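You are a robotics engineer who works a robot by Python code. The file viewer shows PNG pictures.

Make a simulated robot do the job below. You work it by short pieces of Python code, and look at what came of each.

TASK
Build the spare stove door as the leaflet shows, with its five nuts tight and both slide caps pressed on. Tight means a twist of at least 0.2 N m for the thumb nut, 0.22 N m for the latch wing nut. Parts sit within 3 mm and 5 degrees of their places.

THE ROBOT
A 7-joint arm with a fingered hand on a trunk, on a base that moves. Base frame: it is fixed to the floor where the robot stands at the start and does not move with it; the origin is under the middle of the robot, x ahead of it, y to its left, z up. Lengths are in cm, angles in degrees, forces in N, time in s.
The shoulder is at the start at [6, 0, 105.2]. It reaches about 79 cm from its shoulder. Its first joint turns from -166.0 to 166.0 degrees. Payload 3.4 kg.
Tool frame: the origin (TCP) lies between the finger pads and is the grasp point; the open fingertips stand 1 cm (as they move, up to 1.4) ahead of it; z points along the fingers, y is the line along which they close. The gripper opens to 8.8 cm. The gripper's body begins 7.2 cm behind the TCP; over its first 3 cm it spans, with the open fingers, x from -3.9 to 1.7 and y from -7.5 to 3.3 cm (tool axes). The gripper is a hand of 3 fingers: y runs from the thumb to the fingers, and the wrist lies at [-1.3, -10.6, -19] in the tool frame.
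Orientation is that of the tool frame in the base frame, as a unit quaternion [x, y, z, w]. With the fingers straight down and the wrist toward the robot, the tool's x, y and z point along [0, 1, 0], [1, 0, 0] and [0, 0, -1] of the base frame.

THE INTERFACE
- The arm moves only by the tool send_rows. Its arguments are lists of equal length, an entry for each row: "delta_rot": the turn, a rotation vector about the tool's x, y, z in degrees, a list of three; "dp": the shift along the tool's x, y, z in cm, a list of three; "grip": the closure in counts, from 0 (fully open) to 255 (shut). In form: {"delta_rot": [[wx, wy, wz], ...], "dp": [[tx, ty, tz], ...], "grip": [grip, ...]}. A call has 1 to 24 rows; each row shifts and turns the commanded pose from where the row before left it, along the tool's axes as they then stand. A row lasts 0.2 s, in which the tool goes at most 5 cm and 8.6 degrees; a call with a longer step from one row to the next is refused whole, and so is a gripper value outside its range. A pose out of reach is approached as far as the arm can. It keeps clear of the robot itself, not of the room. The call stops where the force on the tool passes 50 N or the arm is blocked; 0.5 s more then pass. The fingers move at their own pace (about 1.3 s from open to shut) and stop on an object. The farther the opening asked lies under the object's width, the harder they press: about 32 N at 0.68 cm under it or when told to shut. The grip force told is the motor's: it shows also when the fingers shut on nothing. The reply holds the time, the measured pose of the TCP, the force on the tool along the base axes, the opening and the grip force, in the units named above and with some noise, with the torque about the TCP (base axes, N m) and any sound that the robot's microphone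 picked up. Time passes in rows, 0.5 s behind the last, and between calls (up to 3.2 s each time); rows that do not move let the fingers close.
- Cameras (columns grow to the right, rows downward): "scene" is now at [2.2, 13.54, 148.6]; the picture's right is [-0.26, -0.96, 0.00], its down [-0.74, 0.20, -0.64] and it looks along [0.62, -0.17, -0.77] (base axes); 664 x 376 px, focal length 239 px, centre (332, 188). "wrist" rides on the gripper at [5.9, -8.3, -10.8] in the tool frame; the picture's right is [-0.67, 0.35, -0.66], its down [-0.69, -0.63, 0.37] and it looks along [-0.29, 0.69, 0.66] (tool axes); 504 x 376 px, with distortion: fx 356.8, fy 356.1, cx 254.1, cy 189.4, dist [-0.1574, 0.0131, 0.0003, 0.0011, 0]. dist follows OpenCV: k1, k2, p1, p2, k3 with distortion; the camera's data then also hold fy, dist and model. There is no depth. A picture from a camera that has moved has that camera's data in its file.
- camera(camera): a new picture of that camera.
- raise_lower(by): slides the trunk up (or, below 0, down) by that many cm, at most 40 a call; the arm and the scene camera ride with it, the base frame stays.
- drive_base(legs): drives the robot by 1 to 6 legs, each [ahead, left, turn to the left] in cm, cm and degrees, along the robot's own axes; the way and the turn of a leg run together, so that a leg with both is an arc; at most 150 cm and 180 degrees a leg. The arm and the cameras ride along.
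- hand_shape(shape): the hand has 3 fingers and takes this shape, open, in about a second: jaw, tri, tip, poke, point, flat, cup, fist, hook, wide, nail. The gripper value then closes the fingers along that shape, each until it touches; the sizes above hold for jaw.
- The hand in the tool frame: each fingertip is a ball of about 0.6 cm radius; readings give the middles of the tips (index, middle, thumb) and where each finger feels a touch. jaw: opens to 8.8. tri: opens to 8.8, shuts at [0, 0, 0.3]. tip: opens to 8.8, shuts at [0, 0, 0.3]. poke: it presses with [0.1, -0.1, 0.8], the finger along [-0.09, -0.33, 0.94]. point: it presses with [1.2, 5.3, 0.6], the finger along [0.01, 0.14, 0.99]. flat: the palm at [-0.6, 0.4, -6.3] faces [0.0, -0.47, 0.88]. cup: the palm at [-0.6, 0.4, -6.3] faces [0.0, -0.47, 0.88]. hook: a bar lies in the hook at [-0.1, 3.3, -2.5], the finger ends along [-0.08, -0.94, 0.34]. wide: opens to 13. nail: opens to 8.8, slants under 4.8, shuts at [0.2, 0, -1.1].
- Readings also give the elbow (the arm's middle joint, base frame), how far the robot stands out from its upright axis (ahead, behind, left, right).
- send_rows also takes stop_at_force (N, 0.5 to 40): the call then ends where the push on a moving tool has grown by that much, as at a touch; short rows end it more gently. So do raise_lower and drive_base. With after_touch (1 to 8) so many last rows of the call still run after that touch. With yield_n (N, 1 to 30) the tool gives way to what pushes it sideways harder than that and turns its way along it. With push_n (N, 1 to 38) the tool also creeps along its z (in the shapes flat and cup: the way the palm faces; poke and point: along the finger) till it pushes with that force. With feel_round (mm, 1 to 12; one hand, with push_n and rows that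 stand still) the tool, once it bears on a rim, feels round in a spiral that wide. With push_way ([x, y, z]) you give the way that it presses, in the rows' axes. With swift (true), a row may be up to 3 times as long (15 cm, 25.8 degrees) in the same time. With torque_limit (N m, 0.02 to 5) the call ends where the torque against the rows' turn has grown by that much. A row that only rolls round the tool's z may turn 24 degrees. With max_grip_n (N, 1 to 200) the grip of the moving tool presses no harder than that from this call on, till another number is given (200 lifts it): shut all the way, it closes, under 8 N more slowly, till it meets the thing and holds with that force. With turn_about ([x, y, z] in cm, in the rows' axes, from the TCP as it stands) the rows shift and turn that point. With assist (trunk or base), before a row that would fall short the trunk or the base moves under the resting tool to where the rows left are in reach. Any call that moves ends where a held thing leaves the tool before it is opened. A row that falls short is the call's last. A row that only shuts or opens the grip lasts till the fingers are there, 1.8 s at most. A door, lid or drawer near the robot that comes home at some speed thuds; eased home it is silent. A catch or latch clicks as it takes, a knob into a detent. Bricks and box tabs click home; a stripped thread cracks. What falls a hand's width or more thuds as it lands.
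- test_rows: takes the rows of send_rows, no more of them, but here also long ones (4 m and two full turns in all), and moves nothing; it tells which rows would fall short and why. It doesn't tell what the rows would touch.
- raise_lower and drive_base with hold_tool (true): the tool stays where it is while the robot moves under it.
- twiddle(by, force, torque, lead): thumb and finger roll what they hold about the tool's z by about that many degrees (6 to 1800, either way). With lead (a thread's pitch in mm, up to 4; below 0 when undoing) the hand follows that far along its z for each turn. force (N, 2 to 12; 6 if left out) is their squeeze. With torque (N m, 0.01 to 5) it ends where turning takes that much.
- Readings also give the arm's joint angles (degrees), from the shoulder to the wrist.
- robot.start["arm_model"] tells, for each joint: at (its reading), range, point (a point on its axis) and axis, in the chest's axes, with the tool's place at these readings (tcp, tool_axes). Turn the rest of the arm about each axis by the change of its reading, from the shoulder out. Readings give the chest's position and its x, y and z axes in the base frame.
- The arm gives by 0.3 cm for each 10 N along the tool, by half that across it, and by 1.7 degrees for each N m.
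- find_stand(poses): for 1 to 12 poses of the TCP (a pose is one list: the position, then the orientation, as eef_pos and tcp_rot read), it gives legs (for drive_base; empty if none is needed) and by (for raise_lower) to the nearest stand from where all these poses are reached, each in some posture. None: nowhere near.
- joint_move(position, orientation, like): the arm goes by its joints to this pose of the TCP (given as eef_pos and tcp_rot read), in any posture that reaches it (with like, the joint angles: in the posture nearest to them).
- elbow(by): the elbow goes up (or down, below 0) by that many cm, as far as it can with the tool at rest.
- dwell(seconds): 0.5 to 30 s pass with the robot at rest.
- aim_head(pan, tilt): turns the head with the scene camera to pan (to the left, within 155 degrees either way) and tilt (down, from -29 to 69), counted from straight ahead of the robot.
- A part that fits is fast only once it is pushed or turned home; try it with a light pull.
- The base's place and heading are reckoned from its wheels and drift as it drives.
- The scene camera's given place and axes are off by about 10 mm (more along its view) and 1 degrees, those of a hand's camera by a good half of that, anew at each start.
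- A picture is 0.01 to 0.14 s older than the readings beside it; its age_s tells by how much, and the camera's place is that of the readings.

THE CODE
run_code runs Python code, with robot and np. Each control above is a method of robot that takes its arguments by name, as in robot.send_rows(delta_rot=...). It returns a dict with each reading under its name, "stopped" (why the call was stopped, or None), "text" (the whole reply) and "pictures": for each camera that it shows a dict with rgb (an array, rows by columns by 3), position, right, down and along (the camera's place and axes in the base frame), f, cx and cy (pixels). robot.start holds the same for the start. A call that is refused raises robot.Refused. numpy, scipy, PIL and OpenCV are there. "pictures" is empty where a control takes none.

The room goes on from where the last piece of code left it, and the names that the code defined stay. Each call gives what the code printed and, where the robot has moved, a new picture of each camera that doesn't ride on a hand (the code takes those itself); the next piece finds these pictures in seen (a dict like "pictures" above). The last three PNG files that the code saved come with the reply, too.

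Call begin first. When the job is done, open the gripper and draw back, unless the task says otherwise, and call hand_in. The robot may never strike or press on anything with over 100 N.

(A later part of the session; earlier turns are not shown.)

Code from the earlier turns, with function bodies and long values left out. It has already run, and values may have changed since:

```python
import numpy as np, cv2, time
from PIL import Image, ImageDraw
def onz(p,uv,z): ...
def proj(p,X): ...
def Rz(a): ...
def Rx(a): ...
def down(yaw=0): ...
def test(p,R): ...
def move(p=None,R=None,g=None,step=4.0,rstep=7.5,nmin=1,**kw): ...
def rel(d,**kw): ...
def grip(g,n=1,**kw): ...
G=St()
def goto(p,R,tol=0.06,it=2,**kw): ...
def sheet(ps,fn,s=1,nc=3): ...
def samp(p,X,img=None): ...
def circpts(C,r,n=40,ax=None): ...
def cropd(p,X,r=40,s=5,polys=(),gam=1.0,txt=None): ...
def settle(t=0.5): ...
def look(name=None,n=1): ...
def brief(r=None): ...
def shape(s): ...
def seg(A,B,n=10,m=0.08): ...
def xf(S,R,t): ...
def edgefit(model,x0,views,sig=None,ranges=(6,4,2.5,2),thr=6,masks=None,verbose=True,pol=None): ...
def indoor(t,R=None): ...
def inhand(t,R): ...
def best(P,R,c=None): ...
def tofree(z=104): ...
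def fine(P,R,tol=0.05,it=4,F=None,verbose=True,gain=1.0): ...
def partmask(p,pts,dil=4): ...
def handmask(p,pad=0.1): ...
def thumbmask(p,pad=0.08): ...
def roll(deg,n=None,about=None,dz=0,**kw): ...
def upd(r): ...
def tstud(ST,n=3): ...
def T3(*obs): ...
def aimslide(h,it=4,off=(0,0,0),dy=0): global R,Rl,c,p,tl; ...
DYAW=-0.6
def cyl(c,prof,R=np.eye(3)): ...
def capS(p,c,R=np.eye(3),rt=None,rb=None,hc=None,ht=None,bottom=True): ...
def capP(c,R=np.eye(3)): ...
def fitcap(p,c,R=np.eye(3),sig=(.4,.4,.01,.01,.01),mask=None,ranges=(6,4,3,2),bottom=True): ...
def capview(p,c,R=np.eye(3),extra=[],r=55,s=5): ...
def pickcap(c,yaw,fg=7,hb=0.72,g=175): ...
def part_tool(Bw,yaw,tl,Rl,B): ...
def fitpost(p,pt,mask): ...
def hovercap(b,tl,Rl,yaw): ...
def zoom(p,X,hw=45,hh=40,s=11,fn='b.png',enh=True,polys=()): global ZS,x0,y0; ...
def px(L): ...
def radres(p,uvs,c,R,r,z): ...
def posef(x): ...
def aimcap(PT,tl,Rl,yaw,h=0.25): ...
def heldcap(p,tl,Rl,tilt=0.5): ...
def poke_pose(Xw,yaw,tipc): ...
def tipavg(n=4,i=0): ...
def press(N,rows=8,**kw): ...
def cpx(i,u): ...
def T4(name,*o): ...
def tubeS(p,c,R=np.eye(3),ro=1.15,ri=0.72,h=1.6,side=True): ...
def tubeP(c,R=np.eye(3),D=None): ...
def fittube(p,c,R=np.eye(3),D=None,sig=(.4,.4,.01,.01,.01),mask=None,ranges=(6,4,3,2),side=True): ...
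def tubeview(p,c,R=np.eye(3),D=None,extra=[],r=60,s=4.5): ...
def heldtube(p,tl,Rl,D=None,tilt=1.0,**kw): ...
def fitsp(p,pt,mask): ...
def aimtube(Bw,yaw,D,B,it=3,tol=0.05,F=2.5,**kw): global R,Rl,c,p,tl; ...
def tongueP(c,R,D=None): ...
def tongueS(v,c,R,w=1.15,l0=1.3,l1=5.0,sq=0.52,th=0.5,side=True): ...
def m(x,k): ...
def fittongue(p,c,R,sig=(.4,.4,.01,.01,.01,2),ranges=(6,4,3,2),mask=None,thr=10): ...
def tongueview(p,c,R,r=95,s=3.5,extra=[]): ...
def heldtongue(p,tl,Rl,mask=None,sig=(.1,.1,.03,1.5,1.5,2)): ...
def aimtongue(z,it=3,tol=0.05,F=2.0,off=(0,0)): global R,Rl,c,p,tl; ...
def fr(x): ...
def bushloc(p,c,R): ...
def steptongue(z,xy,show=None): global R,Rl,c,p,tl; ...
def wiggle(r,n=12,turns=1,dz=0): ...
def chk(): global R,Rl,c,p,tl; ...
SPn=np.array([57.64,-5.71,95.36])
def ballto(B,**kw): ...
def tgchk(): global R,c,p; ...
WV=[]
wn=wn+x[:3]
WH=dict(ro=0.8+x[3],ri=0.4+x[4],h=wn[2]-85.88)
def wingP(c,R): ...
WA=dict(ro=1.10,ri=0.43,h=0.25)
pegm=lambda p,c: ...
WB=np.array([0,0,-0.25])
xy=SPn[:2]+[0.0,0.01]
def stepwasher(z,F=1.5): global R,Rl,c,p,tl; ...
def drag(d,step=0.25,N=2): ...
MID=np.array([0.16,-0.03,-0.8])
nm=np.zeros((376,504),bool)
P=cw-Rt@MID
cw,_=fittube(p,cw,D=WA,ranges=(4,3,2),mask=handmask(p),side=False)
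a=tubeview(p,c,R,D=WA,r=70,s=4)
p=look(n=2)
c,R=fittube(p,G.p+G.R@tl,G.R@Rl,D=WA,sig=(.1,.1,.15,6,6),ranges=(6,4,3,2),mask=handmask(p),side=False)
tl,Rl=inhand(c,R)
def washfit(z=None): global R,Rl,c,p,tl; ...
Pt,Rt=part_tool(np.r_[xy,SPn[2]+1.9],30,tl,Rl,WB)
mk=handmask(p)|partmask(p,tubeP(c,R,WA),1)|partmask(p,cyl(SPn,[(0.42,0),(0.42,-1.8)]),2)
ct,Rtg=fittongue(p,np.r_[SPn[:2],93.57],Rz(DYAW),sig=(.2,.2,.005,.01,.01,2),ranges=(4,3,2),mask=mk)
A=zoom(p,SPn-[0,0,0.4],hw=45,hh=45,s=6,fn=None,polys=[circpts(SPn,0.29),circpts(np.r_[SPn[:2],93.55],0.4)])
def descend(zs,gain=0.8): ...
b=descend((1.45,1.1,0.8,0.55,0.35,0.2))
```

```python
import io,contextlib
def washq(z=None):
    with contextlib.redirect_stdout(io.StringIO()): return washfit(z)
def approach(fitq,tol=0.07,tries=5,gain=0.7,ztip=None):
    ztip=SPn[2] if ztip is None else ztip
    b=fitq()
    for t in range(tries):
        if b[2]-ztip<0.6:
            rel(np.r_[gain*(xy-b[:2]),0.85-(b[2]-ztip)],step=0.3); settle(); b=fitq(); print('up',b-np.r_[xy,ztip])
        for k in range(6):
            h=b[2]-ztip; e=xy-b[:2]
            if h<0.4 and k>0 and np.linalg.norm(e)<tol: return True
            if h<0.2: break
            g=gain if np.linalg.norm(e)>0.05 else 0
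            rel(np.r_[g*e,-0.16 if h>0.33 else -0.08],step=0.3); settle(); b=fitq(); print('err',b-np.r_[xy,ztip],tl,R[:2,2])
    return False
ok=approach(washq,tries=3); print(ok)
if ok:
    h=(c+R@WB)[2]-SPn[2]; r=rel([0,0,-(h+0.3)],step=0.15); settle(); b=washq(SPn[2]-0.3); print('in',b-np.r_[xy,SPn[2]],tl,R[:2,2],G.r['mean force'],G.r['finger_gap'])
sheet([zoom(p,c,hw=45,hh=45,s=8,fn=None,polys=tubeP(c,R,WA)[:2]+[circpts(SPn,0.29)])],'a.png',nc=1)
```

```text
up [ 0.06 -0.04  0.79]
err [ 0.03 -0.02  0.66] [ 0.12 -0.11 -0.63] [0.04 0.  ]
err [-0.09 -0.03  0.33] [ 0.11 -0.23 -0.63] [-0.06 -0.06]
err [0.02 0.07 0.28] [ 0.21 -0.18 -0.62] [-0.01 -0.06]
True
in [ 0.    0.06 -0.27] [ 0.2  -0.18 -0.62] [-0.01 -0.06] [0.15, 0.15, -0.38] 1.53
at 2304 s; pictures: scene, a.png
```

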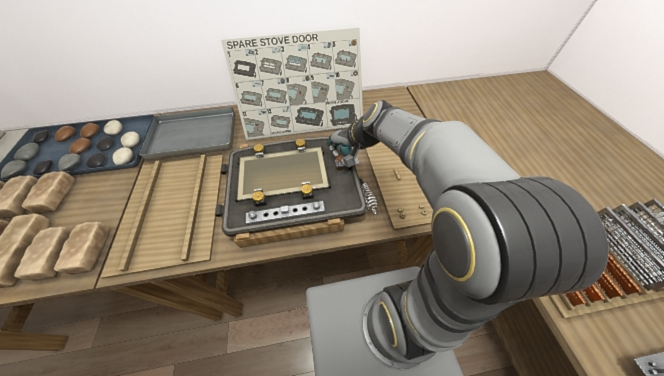

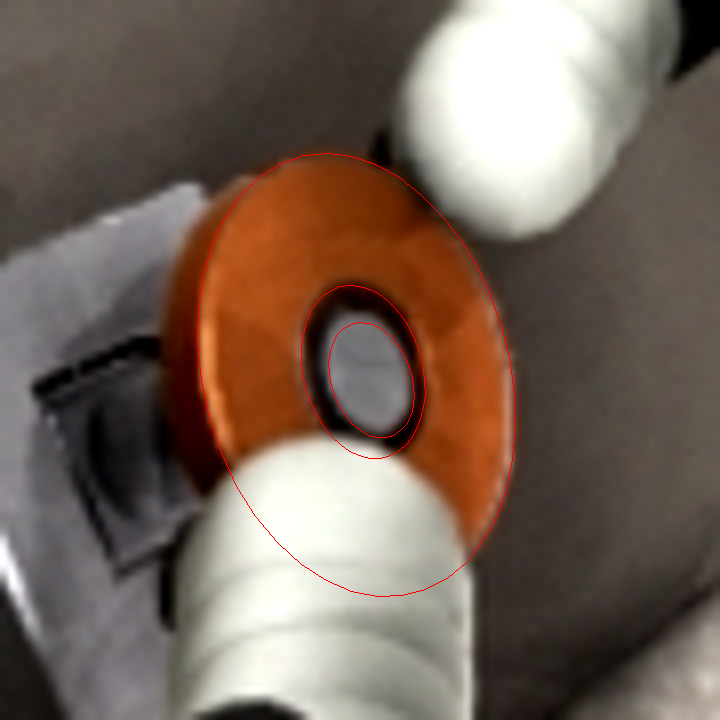

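```python
r=rel([0,0,-1.35],step=0.15,stop_at_force=2); settle(); brief()
p=look(); a=zoom(p,G.p+G.R@tl,hw=50,hh=50,s=6,fn=None)
grip(150); rel([0,0,5],step=0.6); settle(); p=look(n=3)
mk=handmask(p)|partmask(p,cyl(SPn,[(0.42,0),(0.42,-1.5)]),1)
c,R=fittube(p,np.r_[SPn[:2],93.85],D=WA,sig=(.03,.03,.2,3,3),ranges=(4,3,2),mask=mk,side=False); print(c,R[:,2])
ct,Rtg=fittongue(p,np.r_[SPn[:2],93.57],Rz(DYAW),sig=(.2,.2,.005,.01,.01,2),ranges=(4,3,2),mask=mk|partmask(p,tubeP(c,R,WA),2)); print('tongue',ct,indoor(ct,Rtg))
sheet([a,cropd(p,c,75,4,[],0.8)],'a.png',nc=2)
```

```text
p [58.02 -5.78 93.35] | ft_force: [-0.2, -1.1, 0.2] | mean force: [-0.57, -0.85, 0.35] | torque: [-0.01, 0.01, -0.03] | finger_gap: 1.28 | finger_force: 3.4 | fingertips: [[0.2, 1.23, -1.02], [-0.73, -0.18, -4.51], [0.19, -1.62, -1.13]] | touch: [[-0.04, 0.85, -0.46], -, [0.04, -1.13, -0.48]] | joint angles: [-2.8, -1.4, -6.2, 123.0, 39.6, 30.6, -62.6]
fit [-0.0, 0.14, -0.06, -0.1, -7.28] n 30 med 0.21 inl 23
[57.62 -5.57 93.79] [-0.13  0.    0.99]
fit [-0.03, 0.09, 0.0, -0.0, -0.0, -0.26] n 20 med 0.24 inl 18
tongue [57.62 -5.62 93.57] (array([ -0.52, -15.85,  93.6 ]), array([-0.  , -0.  , -0.26]))
at 2312 s; pictures: scene, a.png
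```

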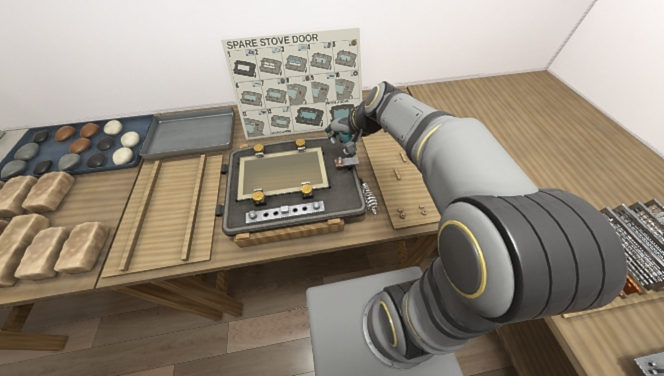

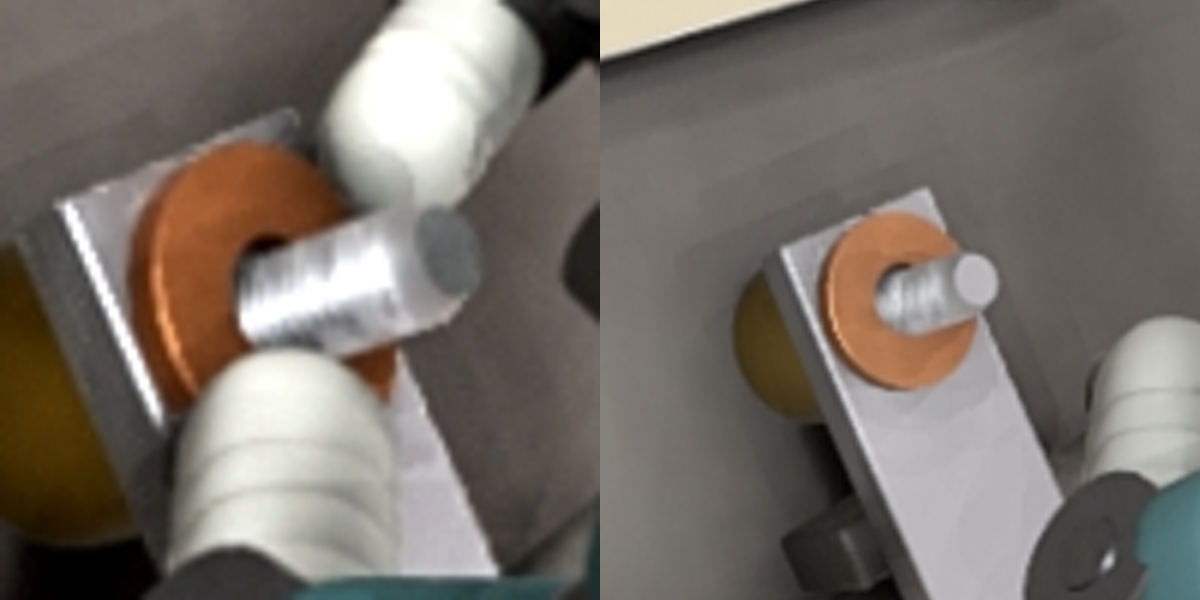

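```python
WPROF=np.array([[0.72,0],[1.15,0.72],[1.4,0.95],[1.7,0.95],[1.9,0.7],[1.9,0.0],[1.6,-0.55],[0.8,-0.9]])
def wingP(c,R): return [np.array([[s*a,sy*0.19,b] for a,b in WPROF])@R.T+c for s in(1,-1) for sy in (1,-1)]
sheet([cropd(v,wn,50,5.04,tubeP(wn,D=WH)[:1]+wingP(wn,Rz(-17)),0.8) for v in WV[3:]],'a.png',nc=3)
for yw in (73,-107): print(yw,best(wn,down(yw)),best(wn+[0,0,15],down(yw)))
```

```text
73 (36, array([  69.,   40.,   28.,   82.,   15.,   79., -121.]), array([ 27., -28., 117.])) (15, array([  72.,   34.,   38.,   65.,   15.,  100., -109.]), array([ 25., -26., 119.]))
-107 (37, array([ 21.,  19.,  -2., 110., -45.,  56., 112.]), array([ 29., -15., 123.])) (39, array([ 18.,   8.,  -5.,  96., -37.,  76.,  93.]), array([ 24., -13., 125.]))
at 2312 s; pictures: a.png
```

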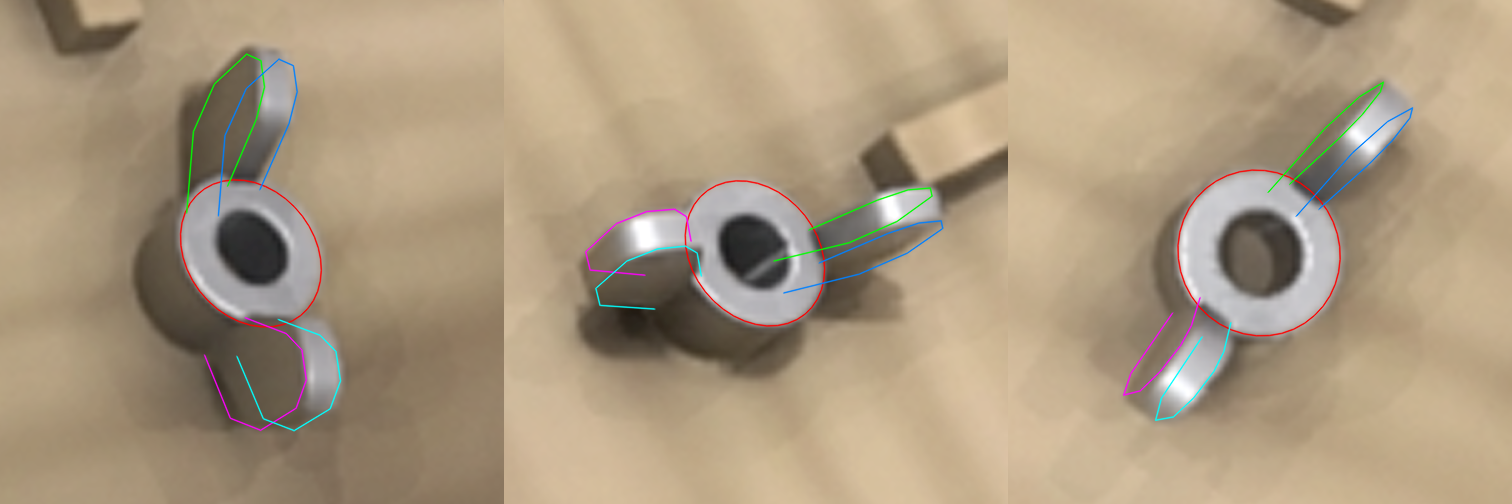

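```python
WPROF=np.array([[0.72,0],[1.15,0.72],[1.4,0.95],[1.75,0.95],[2.0,0.68],[2.0,0.0],[1.65,-0.6],[0.8,-0.9]])
WH=dict(ro=0.81,ri=0.415,h=1.06); WNB=np.array([0,0,-1.06])
def wingmask(p,c,R):
    P=wingP(c,R); m=np.zeros((376,504),bool)
    for A in (np.concatenate(P[:2]),np.concatenate(P[2:])):
        A=A[(A-c)@R[:,2]>-0.01] if np.dot(A.mean(0)-c,p['position']-c)<0 else A
        m|=partmask(p,[A],1)
    return m
def fitwing(p,c,R,sig=(.3,.3,.01,.01,.01),ranges=(5,4,3,2),mask=None):
    m=wingmask(p,c,R)|(thumbmask(p) if mask is None else mask)
    return fittube(p,c,R,D=WH,sig=sig,mask=m,ranges=ranges)
def wingview(p,c,R,r=70,s=4,extra=[]): return cropd(p,c,r,s,tubeP(c,R,WH)+wingP(c,R)[::2]+extra,0.85)
tofree(101); shape('tri'); grip(170)
Rt=down(73); c=wn.copy(); R=Rz(-17)
print(test(c+[0,0,13],Rt)[:30]); move([54,-20,101],down(50),step=3); move(c+[0,0,12],Rt,step=3); print(G.q)
P=np.r_[c[:2],86.95]-Rt@np.array([0,0.0,0]); goto(P+[0,0,3.2],Rt,step=2.5,it=1); p=look(n=2); print(G.q)
c,_=fitwing(p,c,R); a=wingview(p,c,R); P=np.r_[c[:2],86.95]
r=move(P+[0,0,0.35],Rt,step=0.4,stop_at_force=2); settle(); fine(P+[0,0,0.3],Rt,it=2,tol=0.06,F=2)
r=rel([0,0,-0.5],step=0.08,stop_at_force=1.5); settle(); brief()
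p=look(); c,_=fitwing(p,c,R,ranges=(4,3,2)); print('in tool',G.R.T@(c-G.p),c)
sheet([a,wingview(p,c,R)],'a.png',nc=2)
```

```text
every row is in reach
fingerti
[  31.6   32.2  -27.    70.4   42.6  104.2 -128.7]
[  30.2   37.2  -27.2   80.    44.4   93.5 -137. ]
fit [0.04, 0.01, 0.0, 0.0, -0.0] n 47 med 0.21 inl 47
fine 1 err [0.   0.1  0.07] 0.33
STOPPED: stopped in row 7: the force on the tool changed by as much as was asked; the commanded pose now lies on the row's line, as far along as the tool got
p [ 51.15 -35.27  86.91] | ft_force: [0.2, -0.7, 1.1] | mean force: [0.52, -0.25, 0.83] | torque: [0.02, 0.02, 0.01] | finger_gap: 3.08 | finger_force: 0.0 | fingertips: [[0.62, 2.09, 0.34], [-0.62, 2.04, 0.29], [0.07, -2.07, 0.2]] | touch: [-, -, [0.32, -2.37, 1.07]] | joint angles: [30.4, 39.2, -26.1, 83.0, 44.9, 88.7, -139.3]
fit [-0.02, 0.03, 0.0, 0.0, -0.0] n 45 med 0.22 inl 44
in tool [-0.02 -0.13 -0.08] [ 51.12 -35.4   86.94]
at 2330 s; pictures: scene, a.png
```

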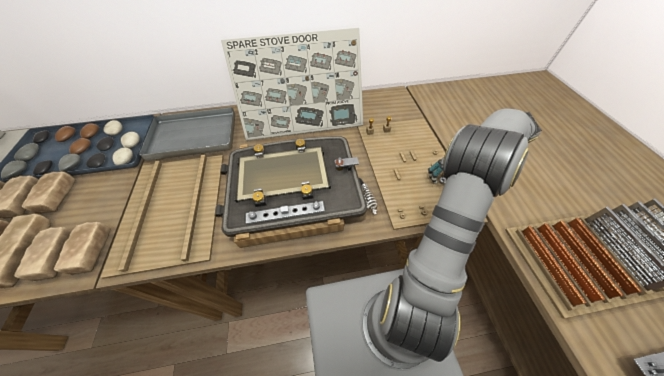

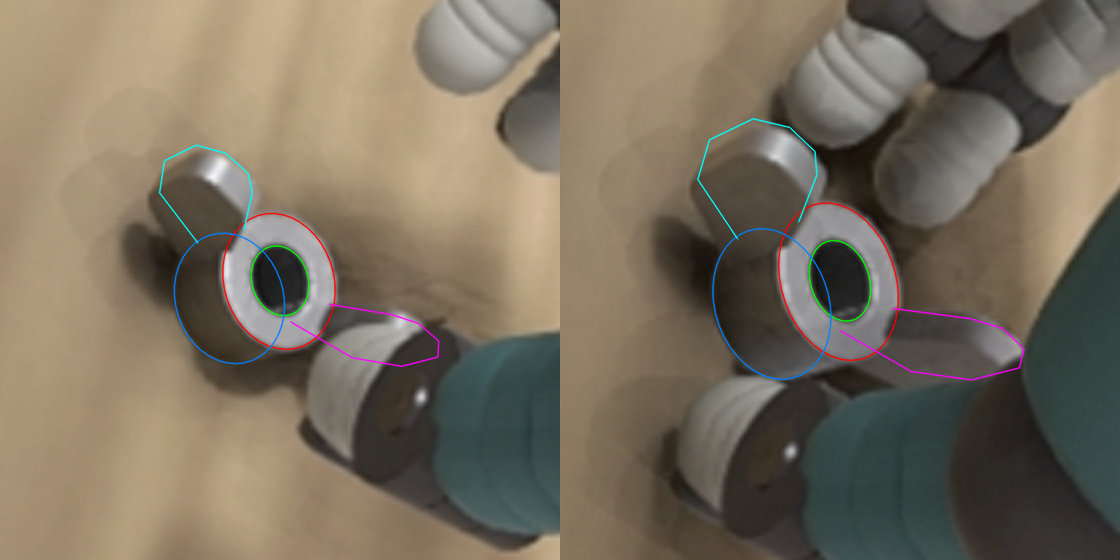

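```python
rel([-0.02,-0.08,0.05]); settle()
grip(255,max_grip_n=6); brief()
p=look(); c,R=fitwing(p,c,R,sig=(.2,.2,.02,1,1),ranges=(4,3,2)); b=wingview(p,c,R); tl,Rl=inhand(c,R); print(tl,Rl[:,2])
rel([0,0,1.5],step=0.4); upd(robot.dwell(seconds=2)); brief(); p=look(n=2); c,R=fitwing(p,G.p+G.R@tl,G.R@Rl,sig=(.1,.1,.05,4,4),ranges=(4,3,2)); tl,Rl=inhand(c,R)
print('in hand',tl,Rl[:,2]); sheet([b,wingview(p,c,R)],'a.png',nc=2)
```

```text
p [ 51.16 -35.38  86.95] | ft_force: [-0.3, 0.6, 0.6] | mean force: [-0.01, 0.12, 0.15] | torque: [-0.02, 0.01, -0.01] | finger_gap: 1.15 | finger_force: 4.4 | fingertips: [[0.63, 0.98, 0.23], [-0.72, 1.12, 0.32], [0.07, -1.29, 0.24]] | touch: [[0.55, 0.51, 0.3], [-0.47, 0.62, 0.39], [-0.1, -1.0, 0.18]] | joint angles: [30.6, 39.4, -26.1, 82.6, 44.9, 89.0, -139.2] | joints allow a turn about the tool's z of: [100.0, -90.0]
fit [0.04, 0.0, 0.0, 0.06, 0.04] n 34 med 0.26 inl 30
[ 0.01 -0.07  0.01] [-0. -0. -1.]
p [ 51.06 -35.47  88.3 ] | ft_force: [0.3, -0.1, 0.2] | mean force: [-0.18, -0.11, -0.06] | torque: [0.0, 0.02, -0.01] | finger_gap: 0.99 | finger_force: 4.2 | fingertips: [[0.63, 0.85, 0.37], [-0.72, 1.12, 0.32], [-0.02, -1.39, 0.14]] | touch: [[0.5, 0.5, 0.27], [-0.47, 0.68, 0.34], [-0.04, -0.93, 0.17]] | joint angles: [30.7, 38.2, -26.2, 81.8, 44.3, 90.6, -138.1]
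fit [-0.04, 0.04, 0.01, -1.0, 0.48] n 30 med 0.19 inl 28
in hand [ 0.05 -0.03 -0.  ] [-0.01  0.02 -1.  ]
at 2337 s; pictures: scene, a.png
```

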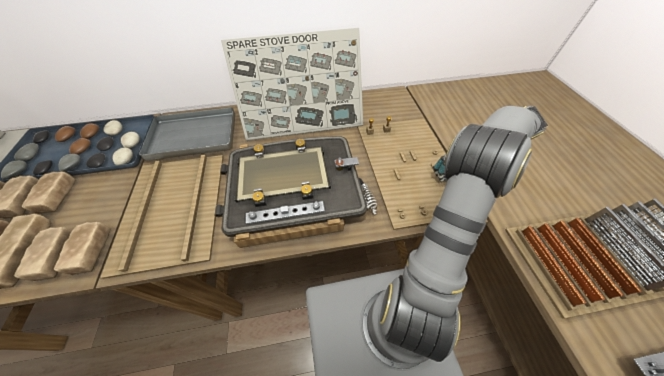

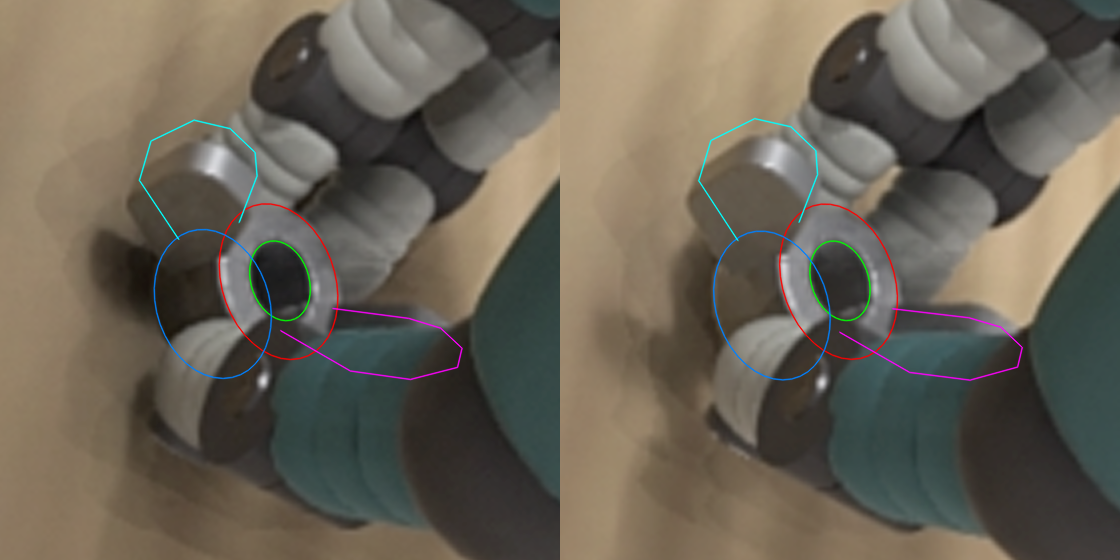

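```python
Rl=Rl@Rz(5)
move(G.p+[0,2,11.5],G.R,step=1.5)
Pt,Rt=part_tool(SPn+[0,0,3],65,tl,Rl,WNB); print(test(Pt,Rt)[:30]); move(Pt+[0,0,0.5],Rt,step=1.8); print(G.q)
Pt,Rt=part_tool(SPn+[0,0,2.0],65,tl,Rl,WNB); move(Pt,Rt,step=0.6); settle(); p=look(n=3)
c,R=fitwing(p,G.p+G.R@tl,G.R@Rl,sig=(.1,.1,.03,2,2),ranges=(4,3,2)); tl,Rl=inhand(c,R); print(tl,Rl[:,2]); brief()
A=zoom(p,SPn+[0,0,0.6],hw=75,hh=60,s=7,fn='a.png',polys=[circpts(SPn,0.29),circpts(np.r_[SPn[:2],93.85],0.4),circpts(np.r_[SPn[:2],93.85],1.1)]+tubeP(c,R,WH)+wingP(c,R)[::2])
```

```text
every row is in reach
fingerti
[  0.    6.1  -9.8 101.7  41.1  66.2 -89.3]
fit [0.01, -0.02, 0.0, 0.18, -0.7] n 28 med 0.16 inl 25
[ 0.04 -0.05 -0.  ] [ 0.    0.01 -1.  ]
p [57.6  -5.68 98.26] | ft_force: [-0.6, -1.3, -0.2] | mean force: [0.19, 0.08, 0.02] | torque: [0.01, -0.01, 0.01] | finger_gap: 0.95 | finger_force: 3.4 | fingertips: [[0.84, 0.9, 0.32], [-0.72, 1.12, 0.32], [0.07, -1.3, 0.22]] | touch: [[0.64, 0.48, 0.29], [-0.52, 0.63, 0.35], [-0.11, -0.87, 0.22]] | joint angles: [0.0, 6.2, -9.6, 104.6, 42.0, 63.8, -91.4]
at 2346 s; pictures: scene, a.png
```

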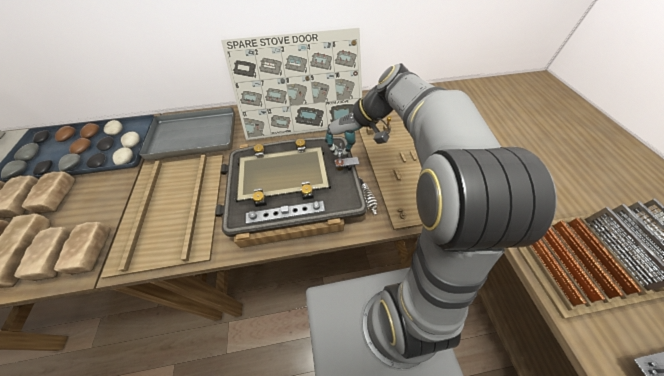

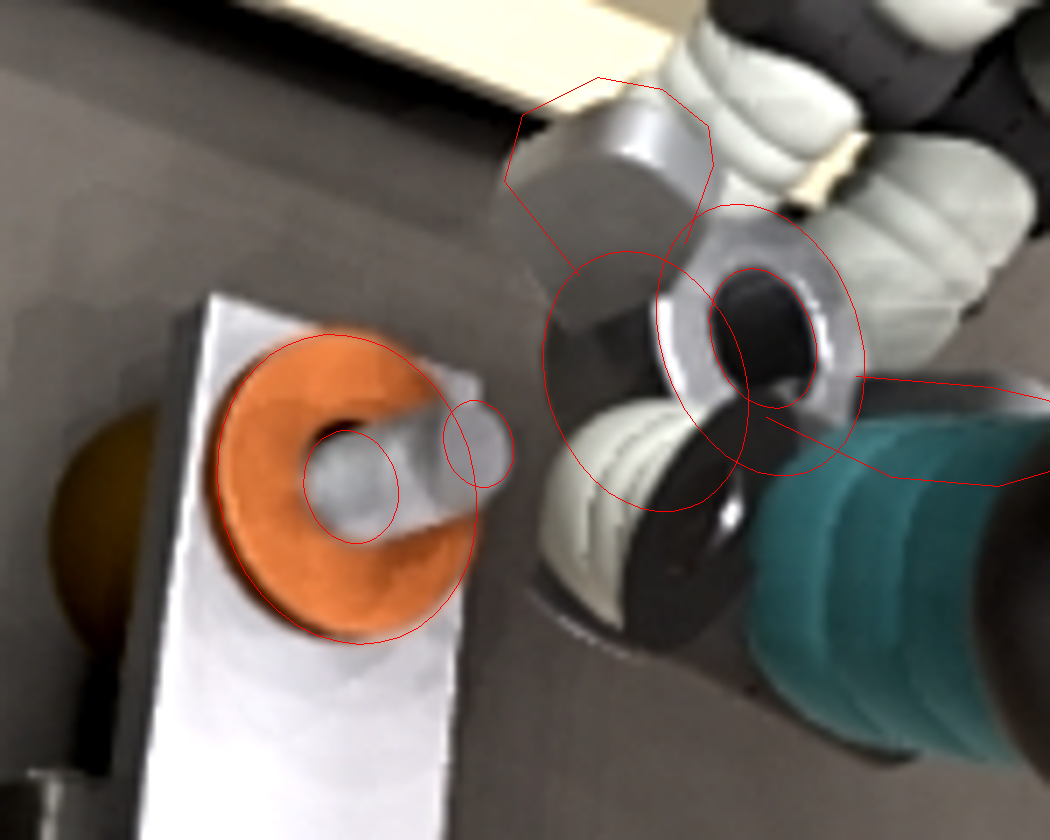

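```python
def wingq():
    global tl,Rl,c,R,p
    with contextlib.redirect_stdout(io.StringIO()):
        p=look(); c,R=fitwing(p,G.p+G.R@tl,G.R@Rl,sig=(.06,.06,.02,1,1),ranges=(4,3,2)); tl,Rl=inhand(c,R)
    return c+R@WNB
rel([0,0,-0.6],step=0.3); settle(); b=wingq(); rel(np.r_[0.7*(xy-b[:2]),SPn[2]+0.9-b[2]],step=0.3); settle()
ok=approach(wingq,tries=3,tol=0.075); print(ok)
if ok:
    h=(c+R@WNB)[2]-SPn[2]; r=rel([0,0,-(h+1.2)],step=0.12,stop_at_force=2); settle(); b=wingq(); print('in',b-np.r_[xy,SPn[2]],tl,R[:2,2]); brief()
sheet([zoom(p,c,hw=60,hh=60,s=6,fn=None,polys=tubeP(c,R,WH)[:2]+[circpts(SPn,0.29)])],'a.png',nc=1)
```

```text
err [-0.02  0.06  0.66] [ 0.03 -0.04 -0.  ] [-0.02 -0.  ]
err [-0.01 -0.06  0.56] [ 0.04 -0.05 -0.  ] [-0.02  0.  ]
err [0.03 0.05 0.41] [ 0.05 -0.07 -0.  ] [-0.02  0.  ]
err [ 0.09 -0.1   0.19] [ 0.03 -0.09 -0.  ] [-0.02  0.  ]
up [-0.04  0.05  0.86]
err [ 0.05 -0.01  0.72] [ 0.03 -0.08 -0.  ] [-0.02  0.  ]
err [0.11 0.1  0.46] [ 0.05 -0.1  -0.  ] [-0.02  0.  ]
err [-0.02 -0.01  0.34] [ 0.04 -0.09 -0.01] [-0.02  0.  ]
True
STOPPED: stopped in row 13: the force on the tool changed by as much as was asked; the commanded pose now lies on the row's line, as far along as the tool got
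in [-0.14 -0.06 -0.83] [ 0.17 -0.17 -0.01] [-0.02  0.  ]
p [57.71 -5.68 95.59] | ft_force: [-0.8, 0.7, 1.2] | mean force: [-1.97, 1.19, 0.71] | torque: [0.04, -0.02, 0.01] | finger_gap: 0.62 | finger_force: 5.9 | fingertips: [[0.74, 0.7, 0.24], [-0.79, 0.85, 0.23], [-0.02, -1.01, 0.24]] | touch: [[0.58, 0.54, 0.34], [-0.35, 0.64, 0.89], [-0.01, -0.79, 0.21]] | joint angles: [0.4, 8.2, -9.2, 107.4, 44.1, 60.4, -95.3]
at 2366 s; pictures: scene, a.png
```

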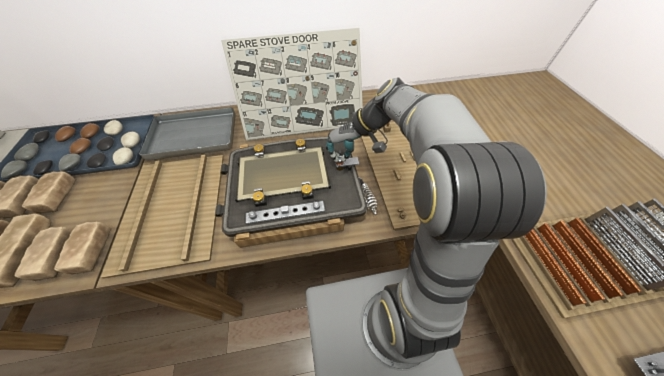

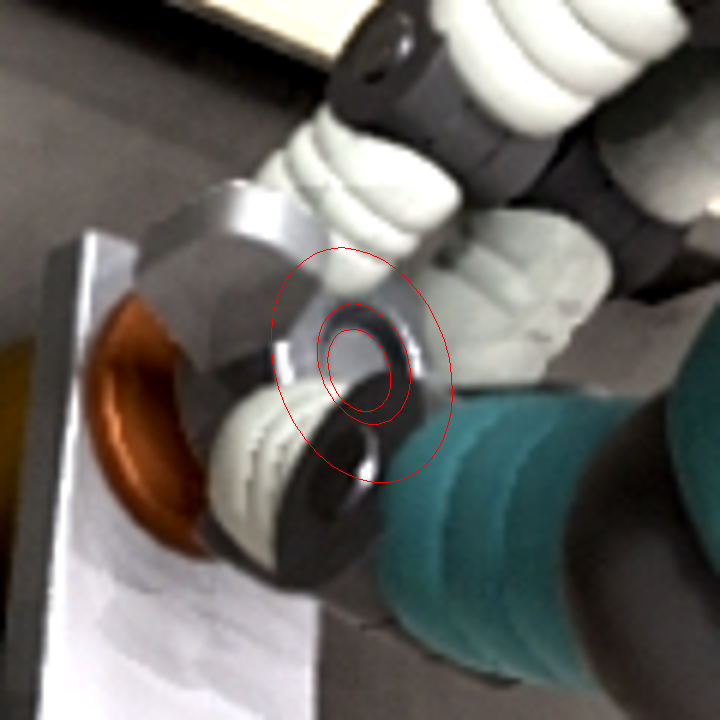

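```python
rel([-0.05,0.03,0]); r=roll(24,about=G.R.T@(np.r_[xy,G.p[2]]-G.p),push_n=2); brief()
grip(160); rel([0,0,3.5],step=0.5); settle(); p=look(n=3)
def wingaz(p,c):
    # azimuth of the wings from the bright top edges
    best=[]
    for a in np.arange(0,180,1.0):
        Rr=Rz(a); S=np.concatenate([seg([s*1.3,sy*0.19,0.92],[s*1.8,sy*0.19,0.92],4) for s in(1,-1) for sy in(0,)])[:,:3]@Rr.T+c
        best.append(samp(p,S).mean())
    return int(np.argmax(best))
c,R=fitwing(p,np.r_[xy,95.35],Rz(-45),sig=(.02,.02,.3,.5,.5),ranges=(4,3,2),mask=handmask(p)); print(c)
sheet([wingview(p,c,R,r=80,s=4),cropd(p,c,80,4,[],0.85)],'a.png',nc=2)
```

```text
p [57.67 -5.52 95.53] | ft_force: [0.5, 0.4, 1.0] | torque: [0.08, -0.03, 0.06] | finger_gap: 0.71 | finger_force: 6.5 | fingertips: [[0.68, 0.54, 0.38], [-0.76, 0.94, 0.27], [-0.05, -1.02, 0.19]] | touch: [[0.55, 0.44, 0.23], [-0.47, 0.73, 0.72], [-0.13, -0.9, 0.2]] | joint angles: [-2.2, -0.4, -8.3, 117.6, 41.7, 42.6, -73.4] | joints allow a turn about the tool's z of: [20.0, -140.0]
fit [-0.0, -0.01, 0.09, 0.03, -0.03] n 48 med 0.27 inl 47
[57.64 -5.71 95.44]
at 2373 s; pictures: scene, a.png
```

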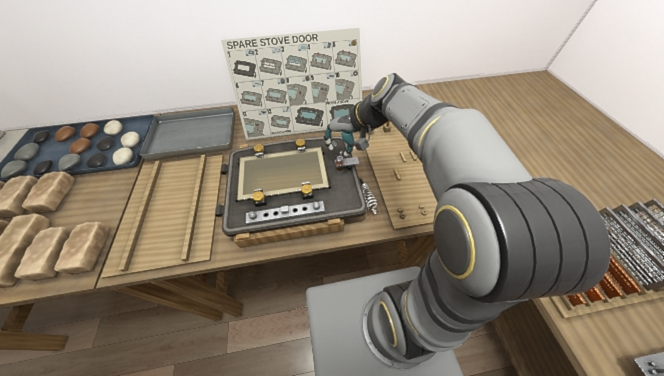

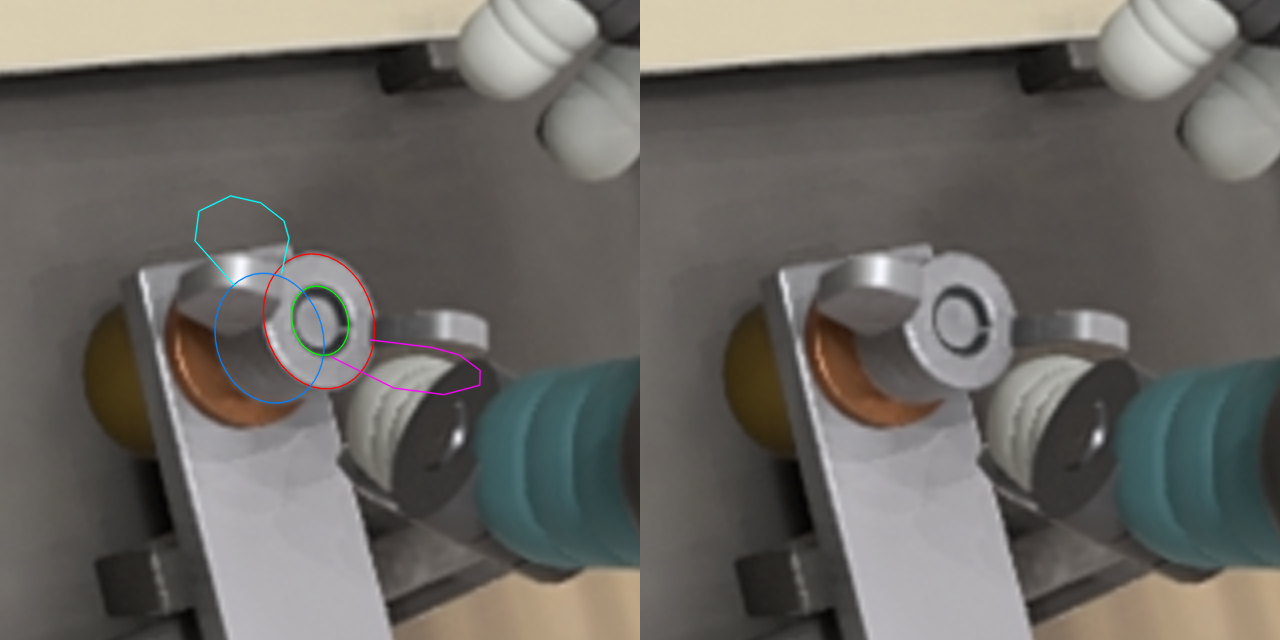

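```python
uv=proj(p,c); o=np.array([int(uv[0]),int(uv[1])])
A=[onz(p,o+(np.array(u)-320)/4,c[2]+0.9) for u in ((238,267),(440,325))]; d=A[1]-A[0]; waz=np.degrees(np.arctan2(d[1],d[0])); print(A,waz)
AX=np.array([57.645,-5.71]); RC=1.65
rel([0,0,2],step=1); shape('poke'); Rt=down(45); move(G.p,Rt); settle(); TC=tipavg(4); print(TC,G.q)
def onc(a,z,r=None): r=r or RC; return np.array([AX[0]+r*np.cos(np.radians(a)),AX[1]+r*np.sin(np.radians(a)),z])
def ballaz():
    b=G.p+G.R@TC; return np.degrees(np.arctan2(b[1]-AX[1],b[0]-AX[0])),np.hypot(*(b[:2]-AX)),b[2]
ballto(onc(waz+75,98),step=1); ballto(onc(waz+75,95.75),step=0.4,stop_at_force=2); settle(); print(ballaz())
def crank(deg,dz=0,F=3.5,da=15):
    a0,r0,z0=ballaz(); n=int(np.ceil(deg/da)); b=G.p+G.R@TC
    pts=[b]+[onc(a0-deg*(k+1)/n,z0+dz*(k+1)/n) for k in range(n)]
    d=[(G.R.T@(q-p_)).tolist() for p_,q in zip(pts[:-1],pts[1:])]
    r=upd(robot.send_rows(delta_rot=[[0,0,0]]*n,dp=d,grip=[G.g]*n,stop_at_force=F)); print(np.round(ballaz(),2),G.F,r['stopped']); return r
r=crank(180,dz=-0.04)
p=look(n=2); c,_=fittube(p,np.r_[AX,95.4],D=WH,sig=(.02,.02,.3,.01,.01),ranges=(4,3,2),mask=nm,side=False); print(c); a=ballaz()[0]-29
Image.fromarray(wingview(p,c,Rz(a),r=90,s=4)).save('a.png')
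```

```text
[array([56.04, -4.95, 96.34]), array([58.63, -6.13, 96.34])] -24.54819017184604
[ 0.18 -0.02  0.21] [ -2.1  -2.1  -8.1 108.7  34.8  53.3 -66.6]
(np.float64(53.31622158673342), np.float64(1.7269267855616324), np.float64(95.89229629378998))
[-121.34    1.62   95.82] [ 2.4 -1.5  0.1] None
fit [-0.0, 0.04, -0.07, 0.0, -0.0] n 42 med 0.28 inl 33
[57.64 -5.67 95.33]
at 2387 s; pictures: scene, a.png
```

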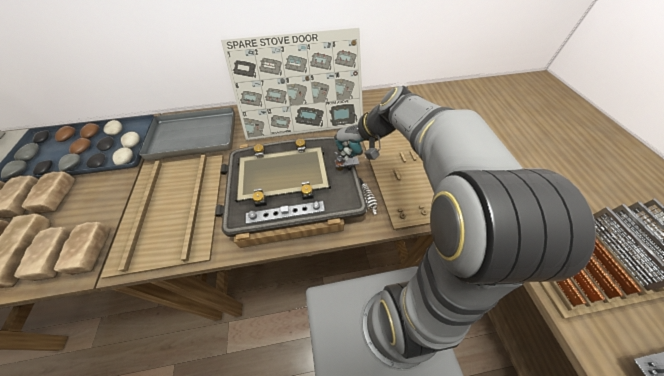

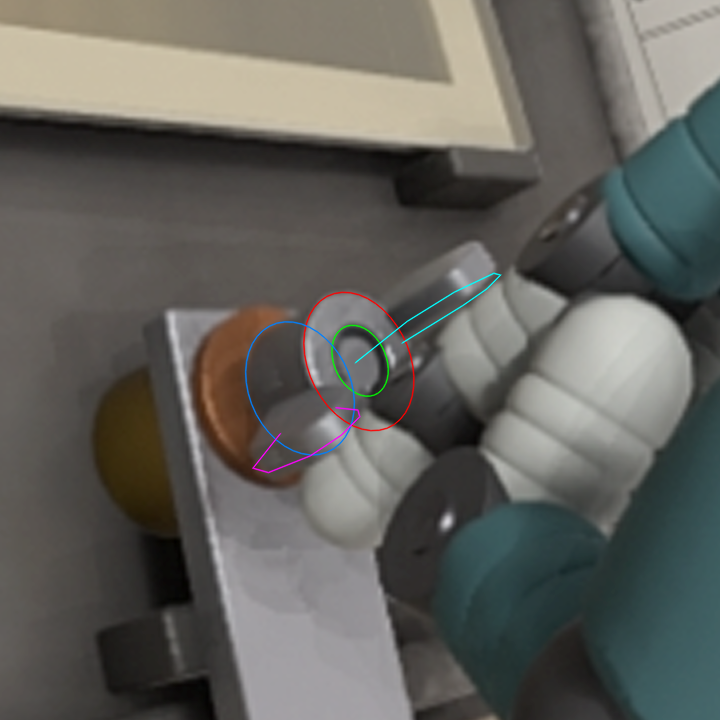

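```python
def wtorque(n=2):
    t,F=tstud(np.r_[AX,G.p[2]],n); return round(t,3),F.round(1)
tot=180-50
for k in range(9):
    a0=ballaz()[0]; zt=95.7-0.125*(tot+180)/360
    r=crank(180,dz=zt-ballaz()[2],F=7); da=(a0-ballaz()[0])%360; tot+=da; t=wtorque(); print('total',round(tot),t)
    if r['stopped'] or t[0]>0.09: break
p=look(n=2); c,_=fittube(p,np.r_[AX,95.0],D=WH,sig=(.02,.02,.3,.01,.01),ranges=(4,3,2),mask=nm,side=False); print(c); a=ballaz()[0]-29
Image.fromarray(wingview(p,c,Rz(a),r=90,s=4)).save('a.png')
```

```text
[63.64  1.58 95.55] [-2.9  1.3 -0.2] None
total 304 (np.float64(0.003), array([-0.7,  1.5, -0.5]))
[36.51  1.52 95.54] [ 0.  -0.5  0.2] stopped in row 5: the force on the tool changed by as much as was asked; the commanded pose now lies on the row's line, as far along as the tool got
total 329 (np.float64(0.016), array([ 0.1,  0.1, -0.2]))
fit [-0.0, 0.0, 0.32, -0.0, -0.0] n 47 med 0.21 inl 43
[57.64 -5.71 95.32]
at 2394 s; pictures: scene, a.png
```

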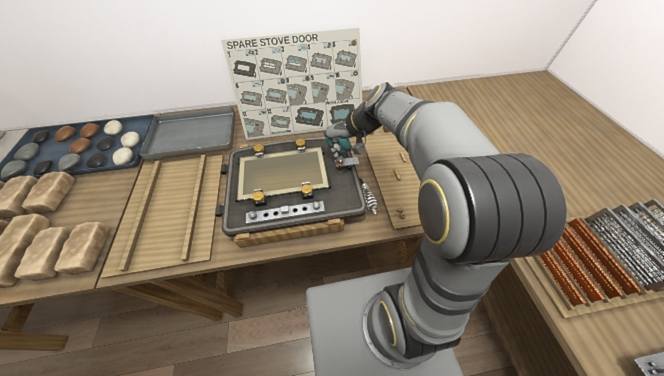

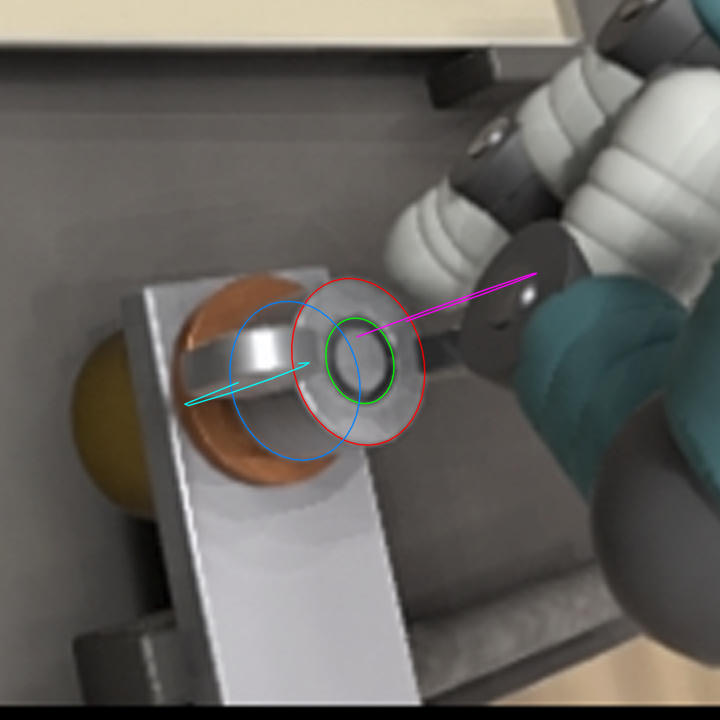

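```python
for k in range(9):
    a0=ballaz()[0]; zt=95.7-0.125*(tot+180)/360
    r=crank(180,dz=zt-ballaz()[2],F=8,da=9); da=(a0-ballaz()[0])%360; tot+=da; t=wtorque(); print('total',round(tot),t,G.r.get('touch'))
    if r['stopped'] or t[0]>0.09: break
p=look(n=2); c,_=fittube(p,np.r_[AX,95.44-0.125*tot/360],D=WH,sig=(.02,.02,.3,.01,.01),ranges=(4,3,2),mask=nm,side=False); print(c); a=ballaz()[0]-35
Image.fromarray(wingview(p,c,Rz(a),r=90,s=4)).save('a.png')
```

```text
[-143.22    1.64   95.63] [ 1.2 -1.2  1.3] None
total 510 (np.float64(0.01), array([ 0.2, -2.3,  1.5])) [[0.65, 0.37, -0.25], None, None]
[31.02  1.56 95.43] [-1.4  1.  -1.7] None
total 693 (np.float64(0.04), array([-1. ,  1.8, -0.3])) [[-0.23, -0.02, 0.28], None, None]
[-145.1     1.63   95.34] [ 1.8 -3.5  0.2] None
total 868 (np.float64(0.023), array([ 1.1, -3.3,  0.3])) [[0.52, 0.78, -0.02], None, None]
[40.13  1.69 95.34] [ 0.1  1.7 -0.5] None
total 1042 (np.float64(0.039), array([-0. ,  1.9, -0.6])) [[0.08, 0.0, 0.31], None, None]
[-132.27    1.74   95.38] [ 4.1 -3.5  0.8] None
total 1214 (np.float64(0.04), array([ 2.4, -3.5,  0.2])) [[0.38, 0.92, 0.28], None, None]
[55.4   1.76 95.17] [-4.   1.9  0.3] None
total 1385 (np.float64(0.051), array([-3.1,  1.3,  1.2])) [[-0.29, 0.07, 0.25], None, None]
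[-117.4     1.64   95.1 ] [-0.4  0.5  0.3] None
total 1558 (np.float64(-0.003), array([-0.1,  0.1, -0.1])) None
[-137.51    1.78   95.19] [ 1.9 -2.   0.4] stopped in row 5: the force on the tool changed by as much as was asked; the commanded pose now lies on the row's line, as far along as the tool got
total 1577 (np.float64(-0.009), array([ 0.3, -1. ,  0.2])) None
fit [-0.0, 0.01, 0.0, -0.0, -0.0] n 39 med 0.51 inl 28
[57.64 -5.7  94.89]
at 2437 s; pictures: scene, a.png
```

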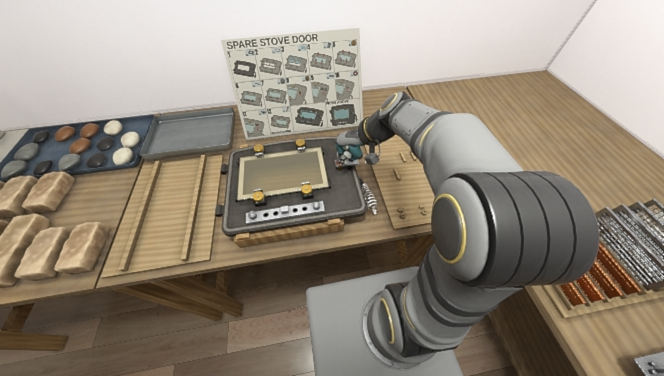

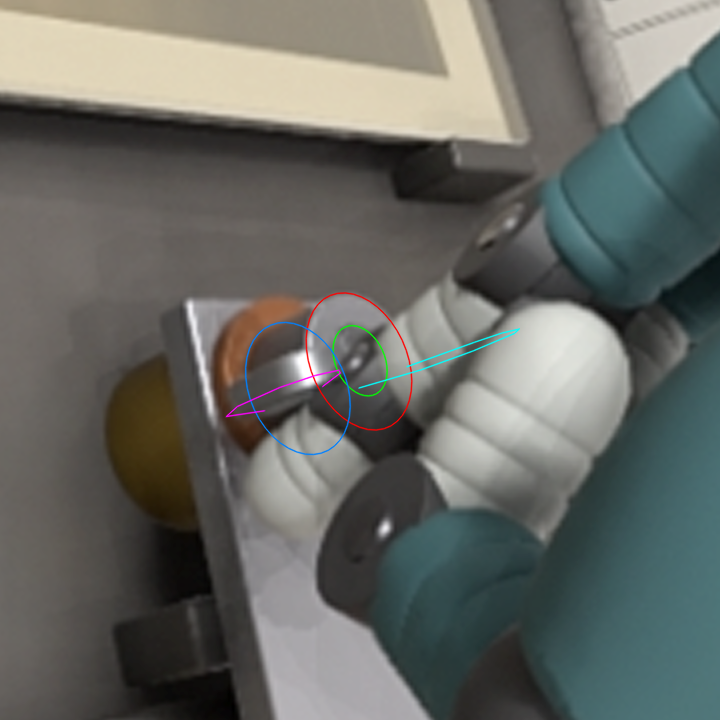

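```python
a0=ballaz()[0]; ballto(onc(a0+12,95.2,1.8),step=0.2); rel([0,0,3.5],step=0.7); shape('tip'); grip(150)
goto(np.r_[AX,99.0],down(70),it=1); p=look(n=3); print(G.q)
def wingfit_az(p,c,az):
    def m(x,k):
        Rr=Rz(az+x[0]); return xf(np.concatenate([seg([s*1.2,sy*0.19,0.78],[s*1.8,sy*0.19,0.92],5) for s in(1,-1) for sy in(1,-1)]),Rr,c)
    return az+edgefit(m,np.zeros(1),[p],masks=[handmask(p)],thr=8,ranges=(4,3,2),sig=[10])[0]
c,_=fitwing(p,np.r_[AX,94.9],Rz(0),sig=(.02,.02,.3,.01,.01),ranges=(4,3,2),mask=handmask(p)); print(c)
waz=wingfit_az(p,c,0); print(waz)
mk=handmask(p)|partmask(p,wingP(c,Rz(waz))+tubeP(c-[0,0,1.06],D=WA),2)
ct,Rtg=fittongue(p,np.r_[SPn[:2],93.57],Rz(DYAW),sig=(.2,.2,.005,.01,.01,3),ranges=(5,4,3,2),mask=mk); print('tongue',ct,indoor(ct,Rtg))
sheet([wingview(p,c,Rz(waz),r=90,s=4,extra=tongueP(ct,Rtg)[:1]),cropd(p,c,60,6,[],0.85)],'a.png',nc=2)
```

```text
[  3.4   8.5  -6.1  99.8  40.2  69.4 -93. ]
fit [-0.01, 0.01, 0.09, 0.0, -0.0] n 43 med 0.29 inl 35
[57.63 -5.7  94.99]
fit [-4.01] n 14 med 0.56 inl 9
-4.014842280434423
fit [-0.02, 0.0, 0.0, 0.0, -0.0, -0.73] n 17 med 0.35 inl 17
tongue [57.65 -5.71 93.57] (array([ -0.5 , -15.94,  93.6 ]), array([ 0.  , -0.  , -0.73]))
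at 2445 s; pictures: scene, a.png
```

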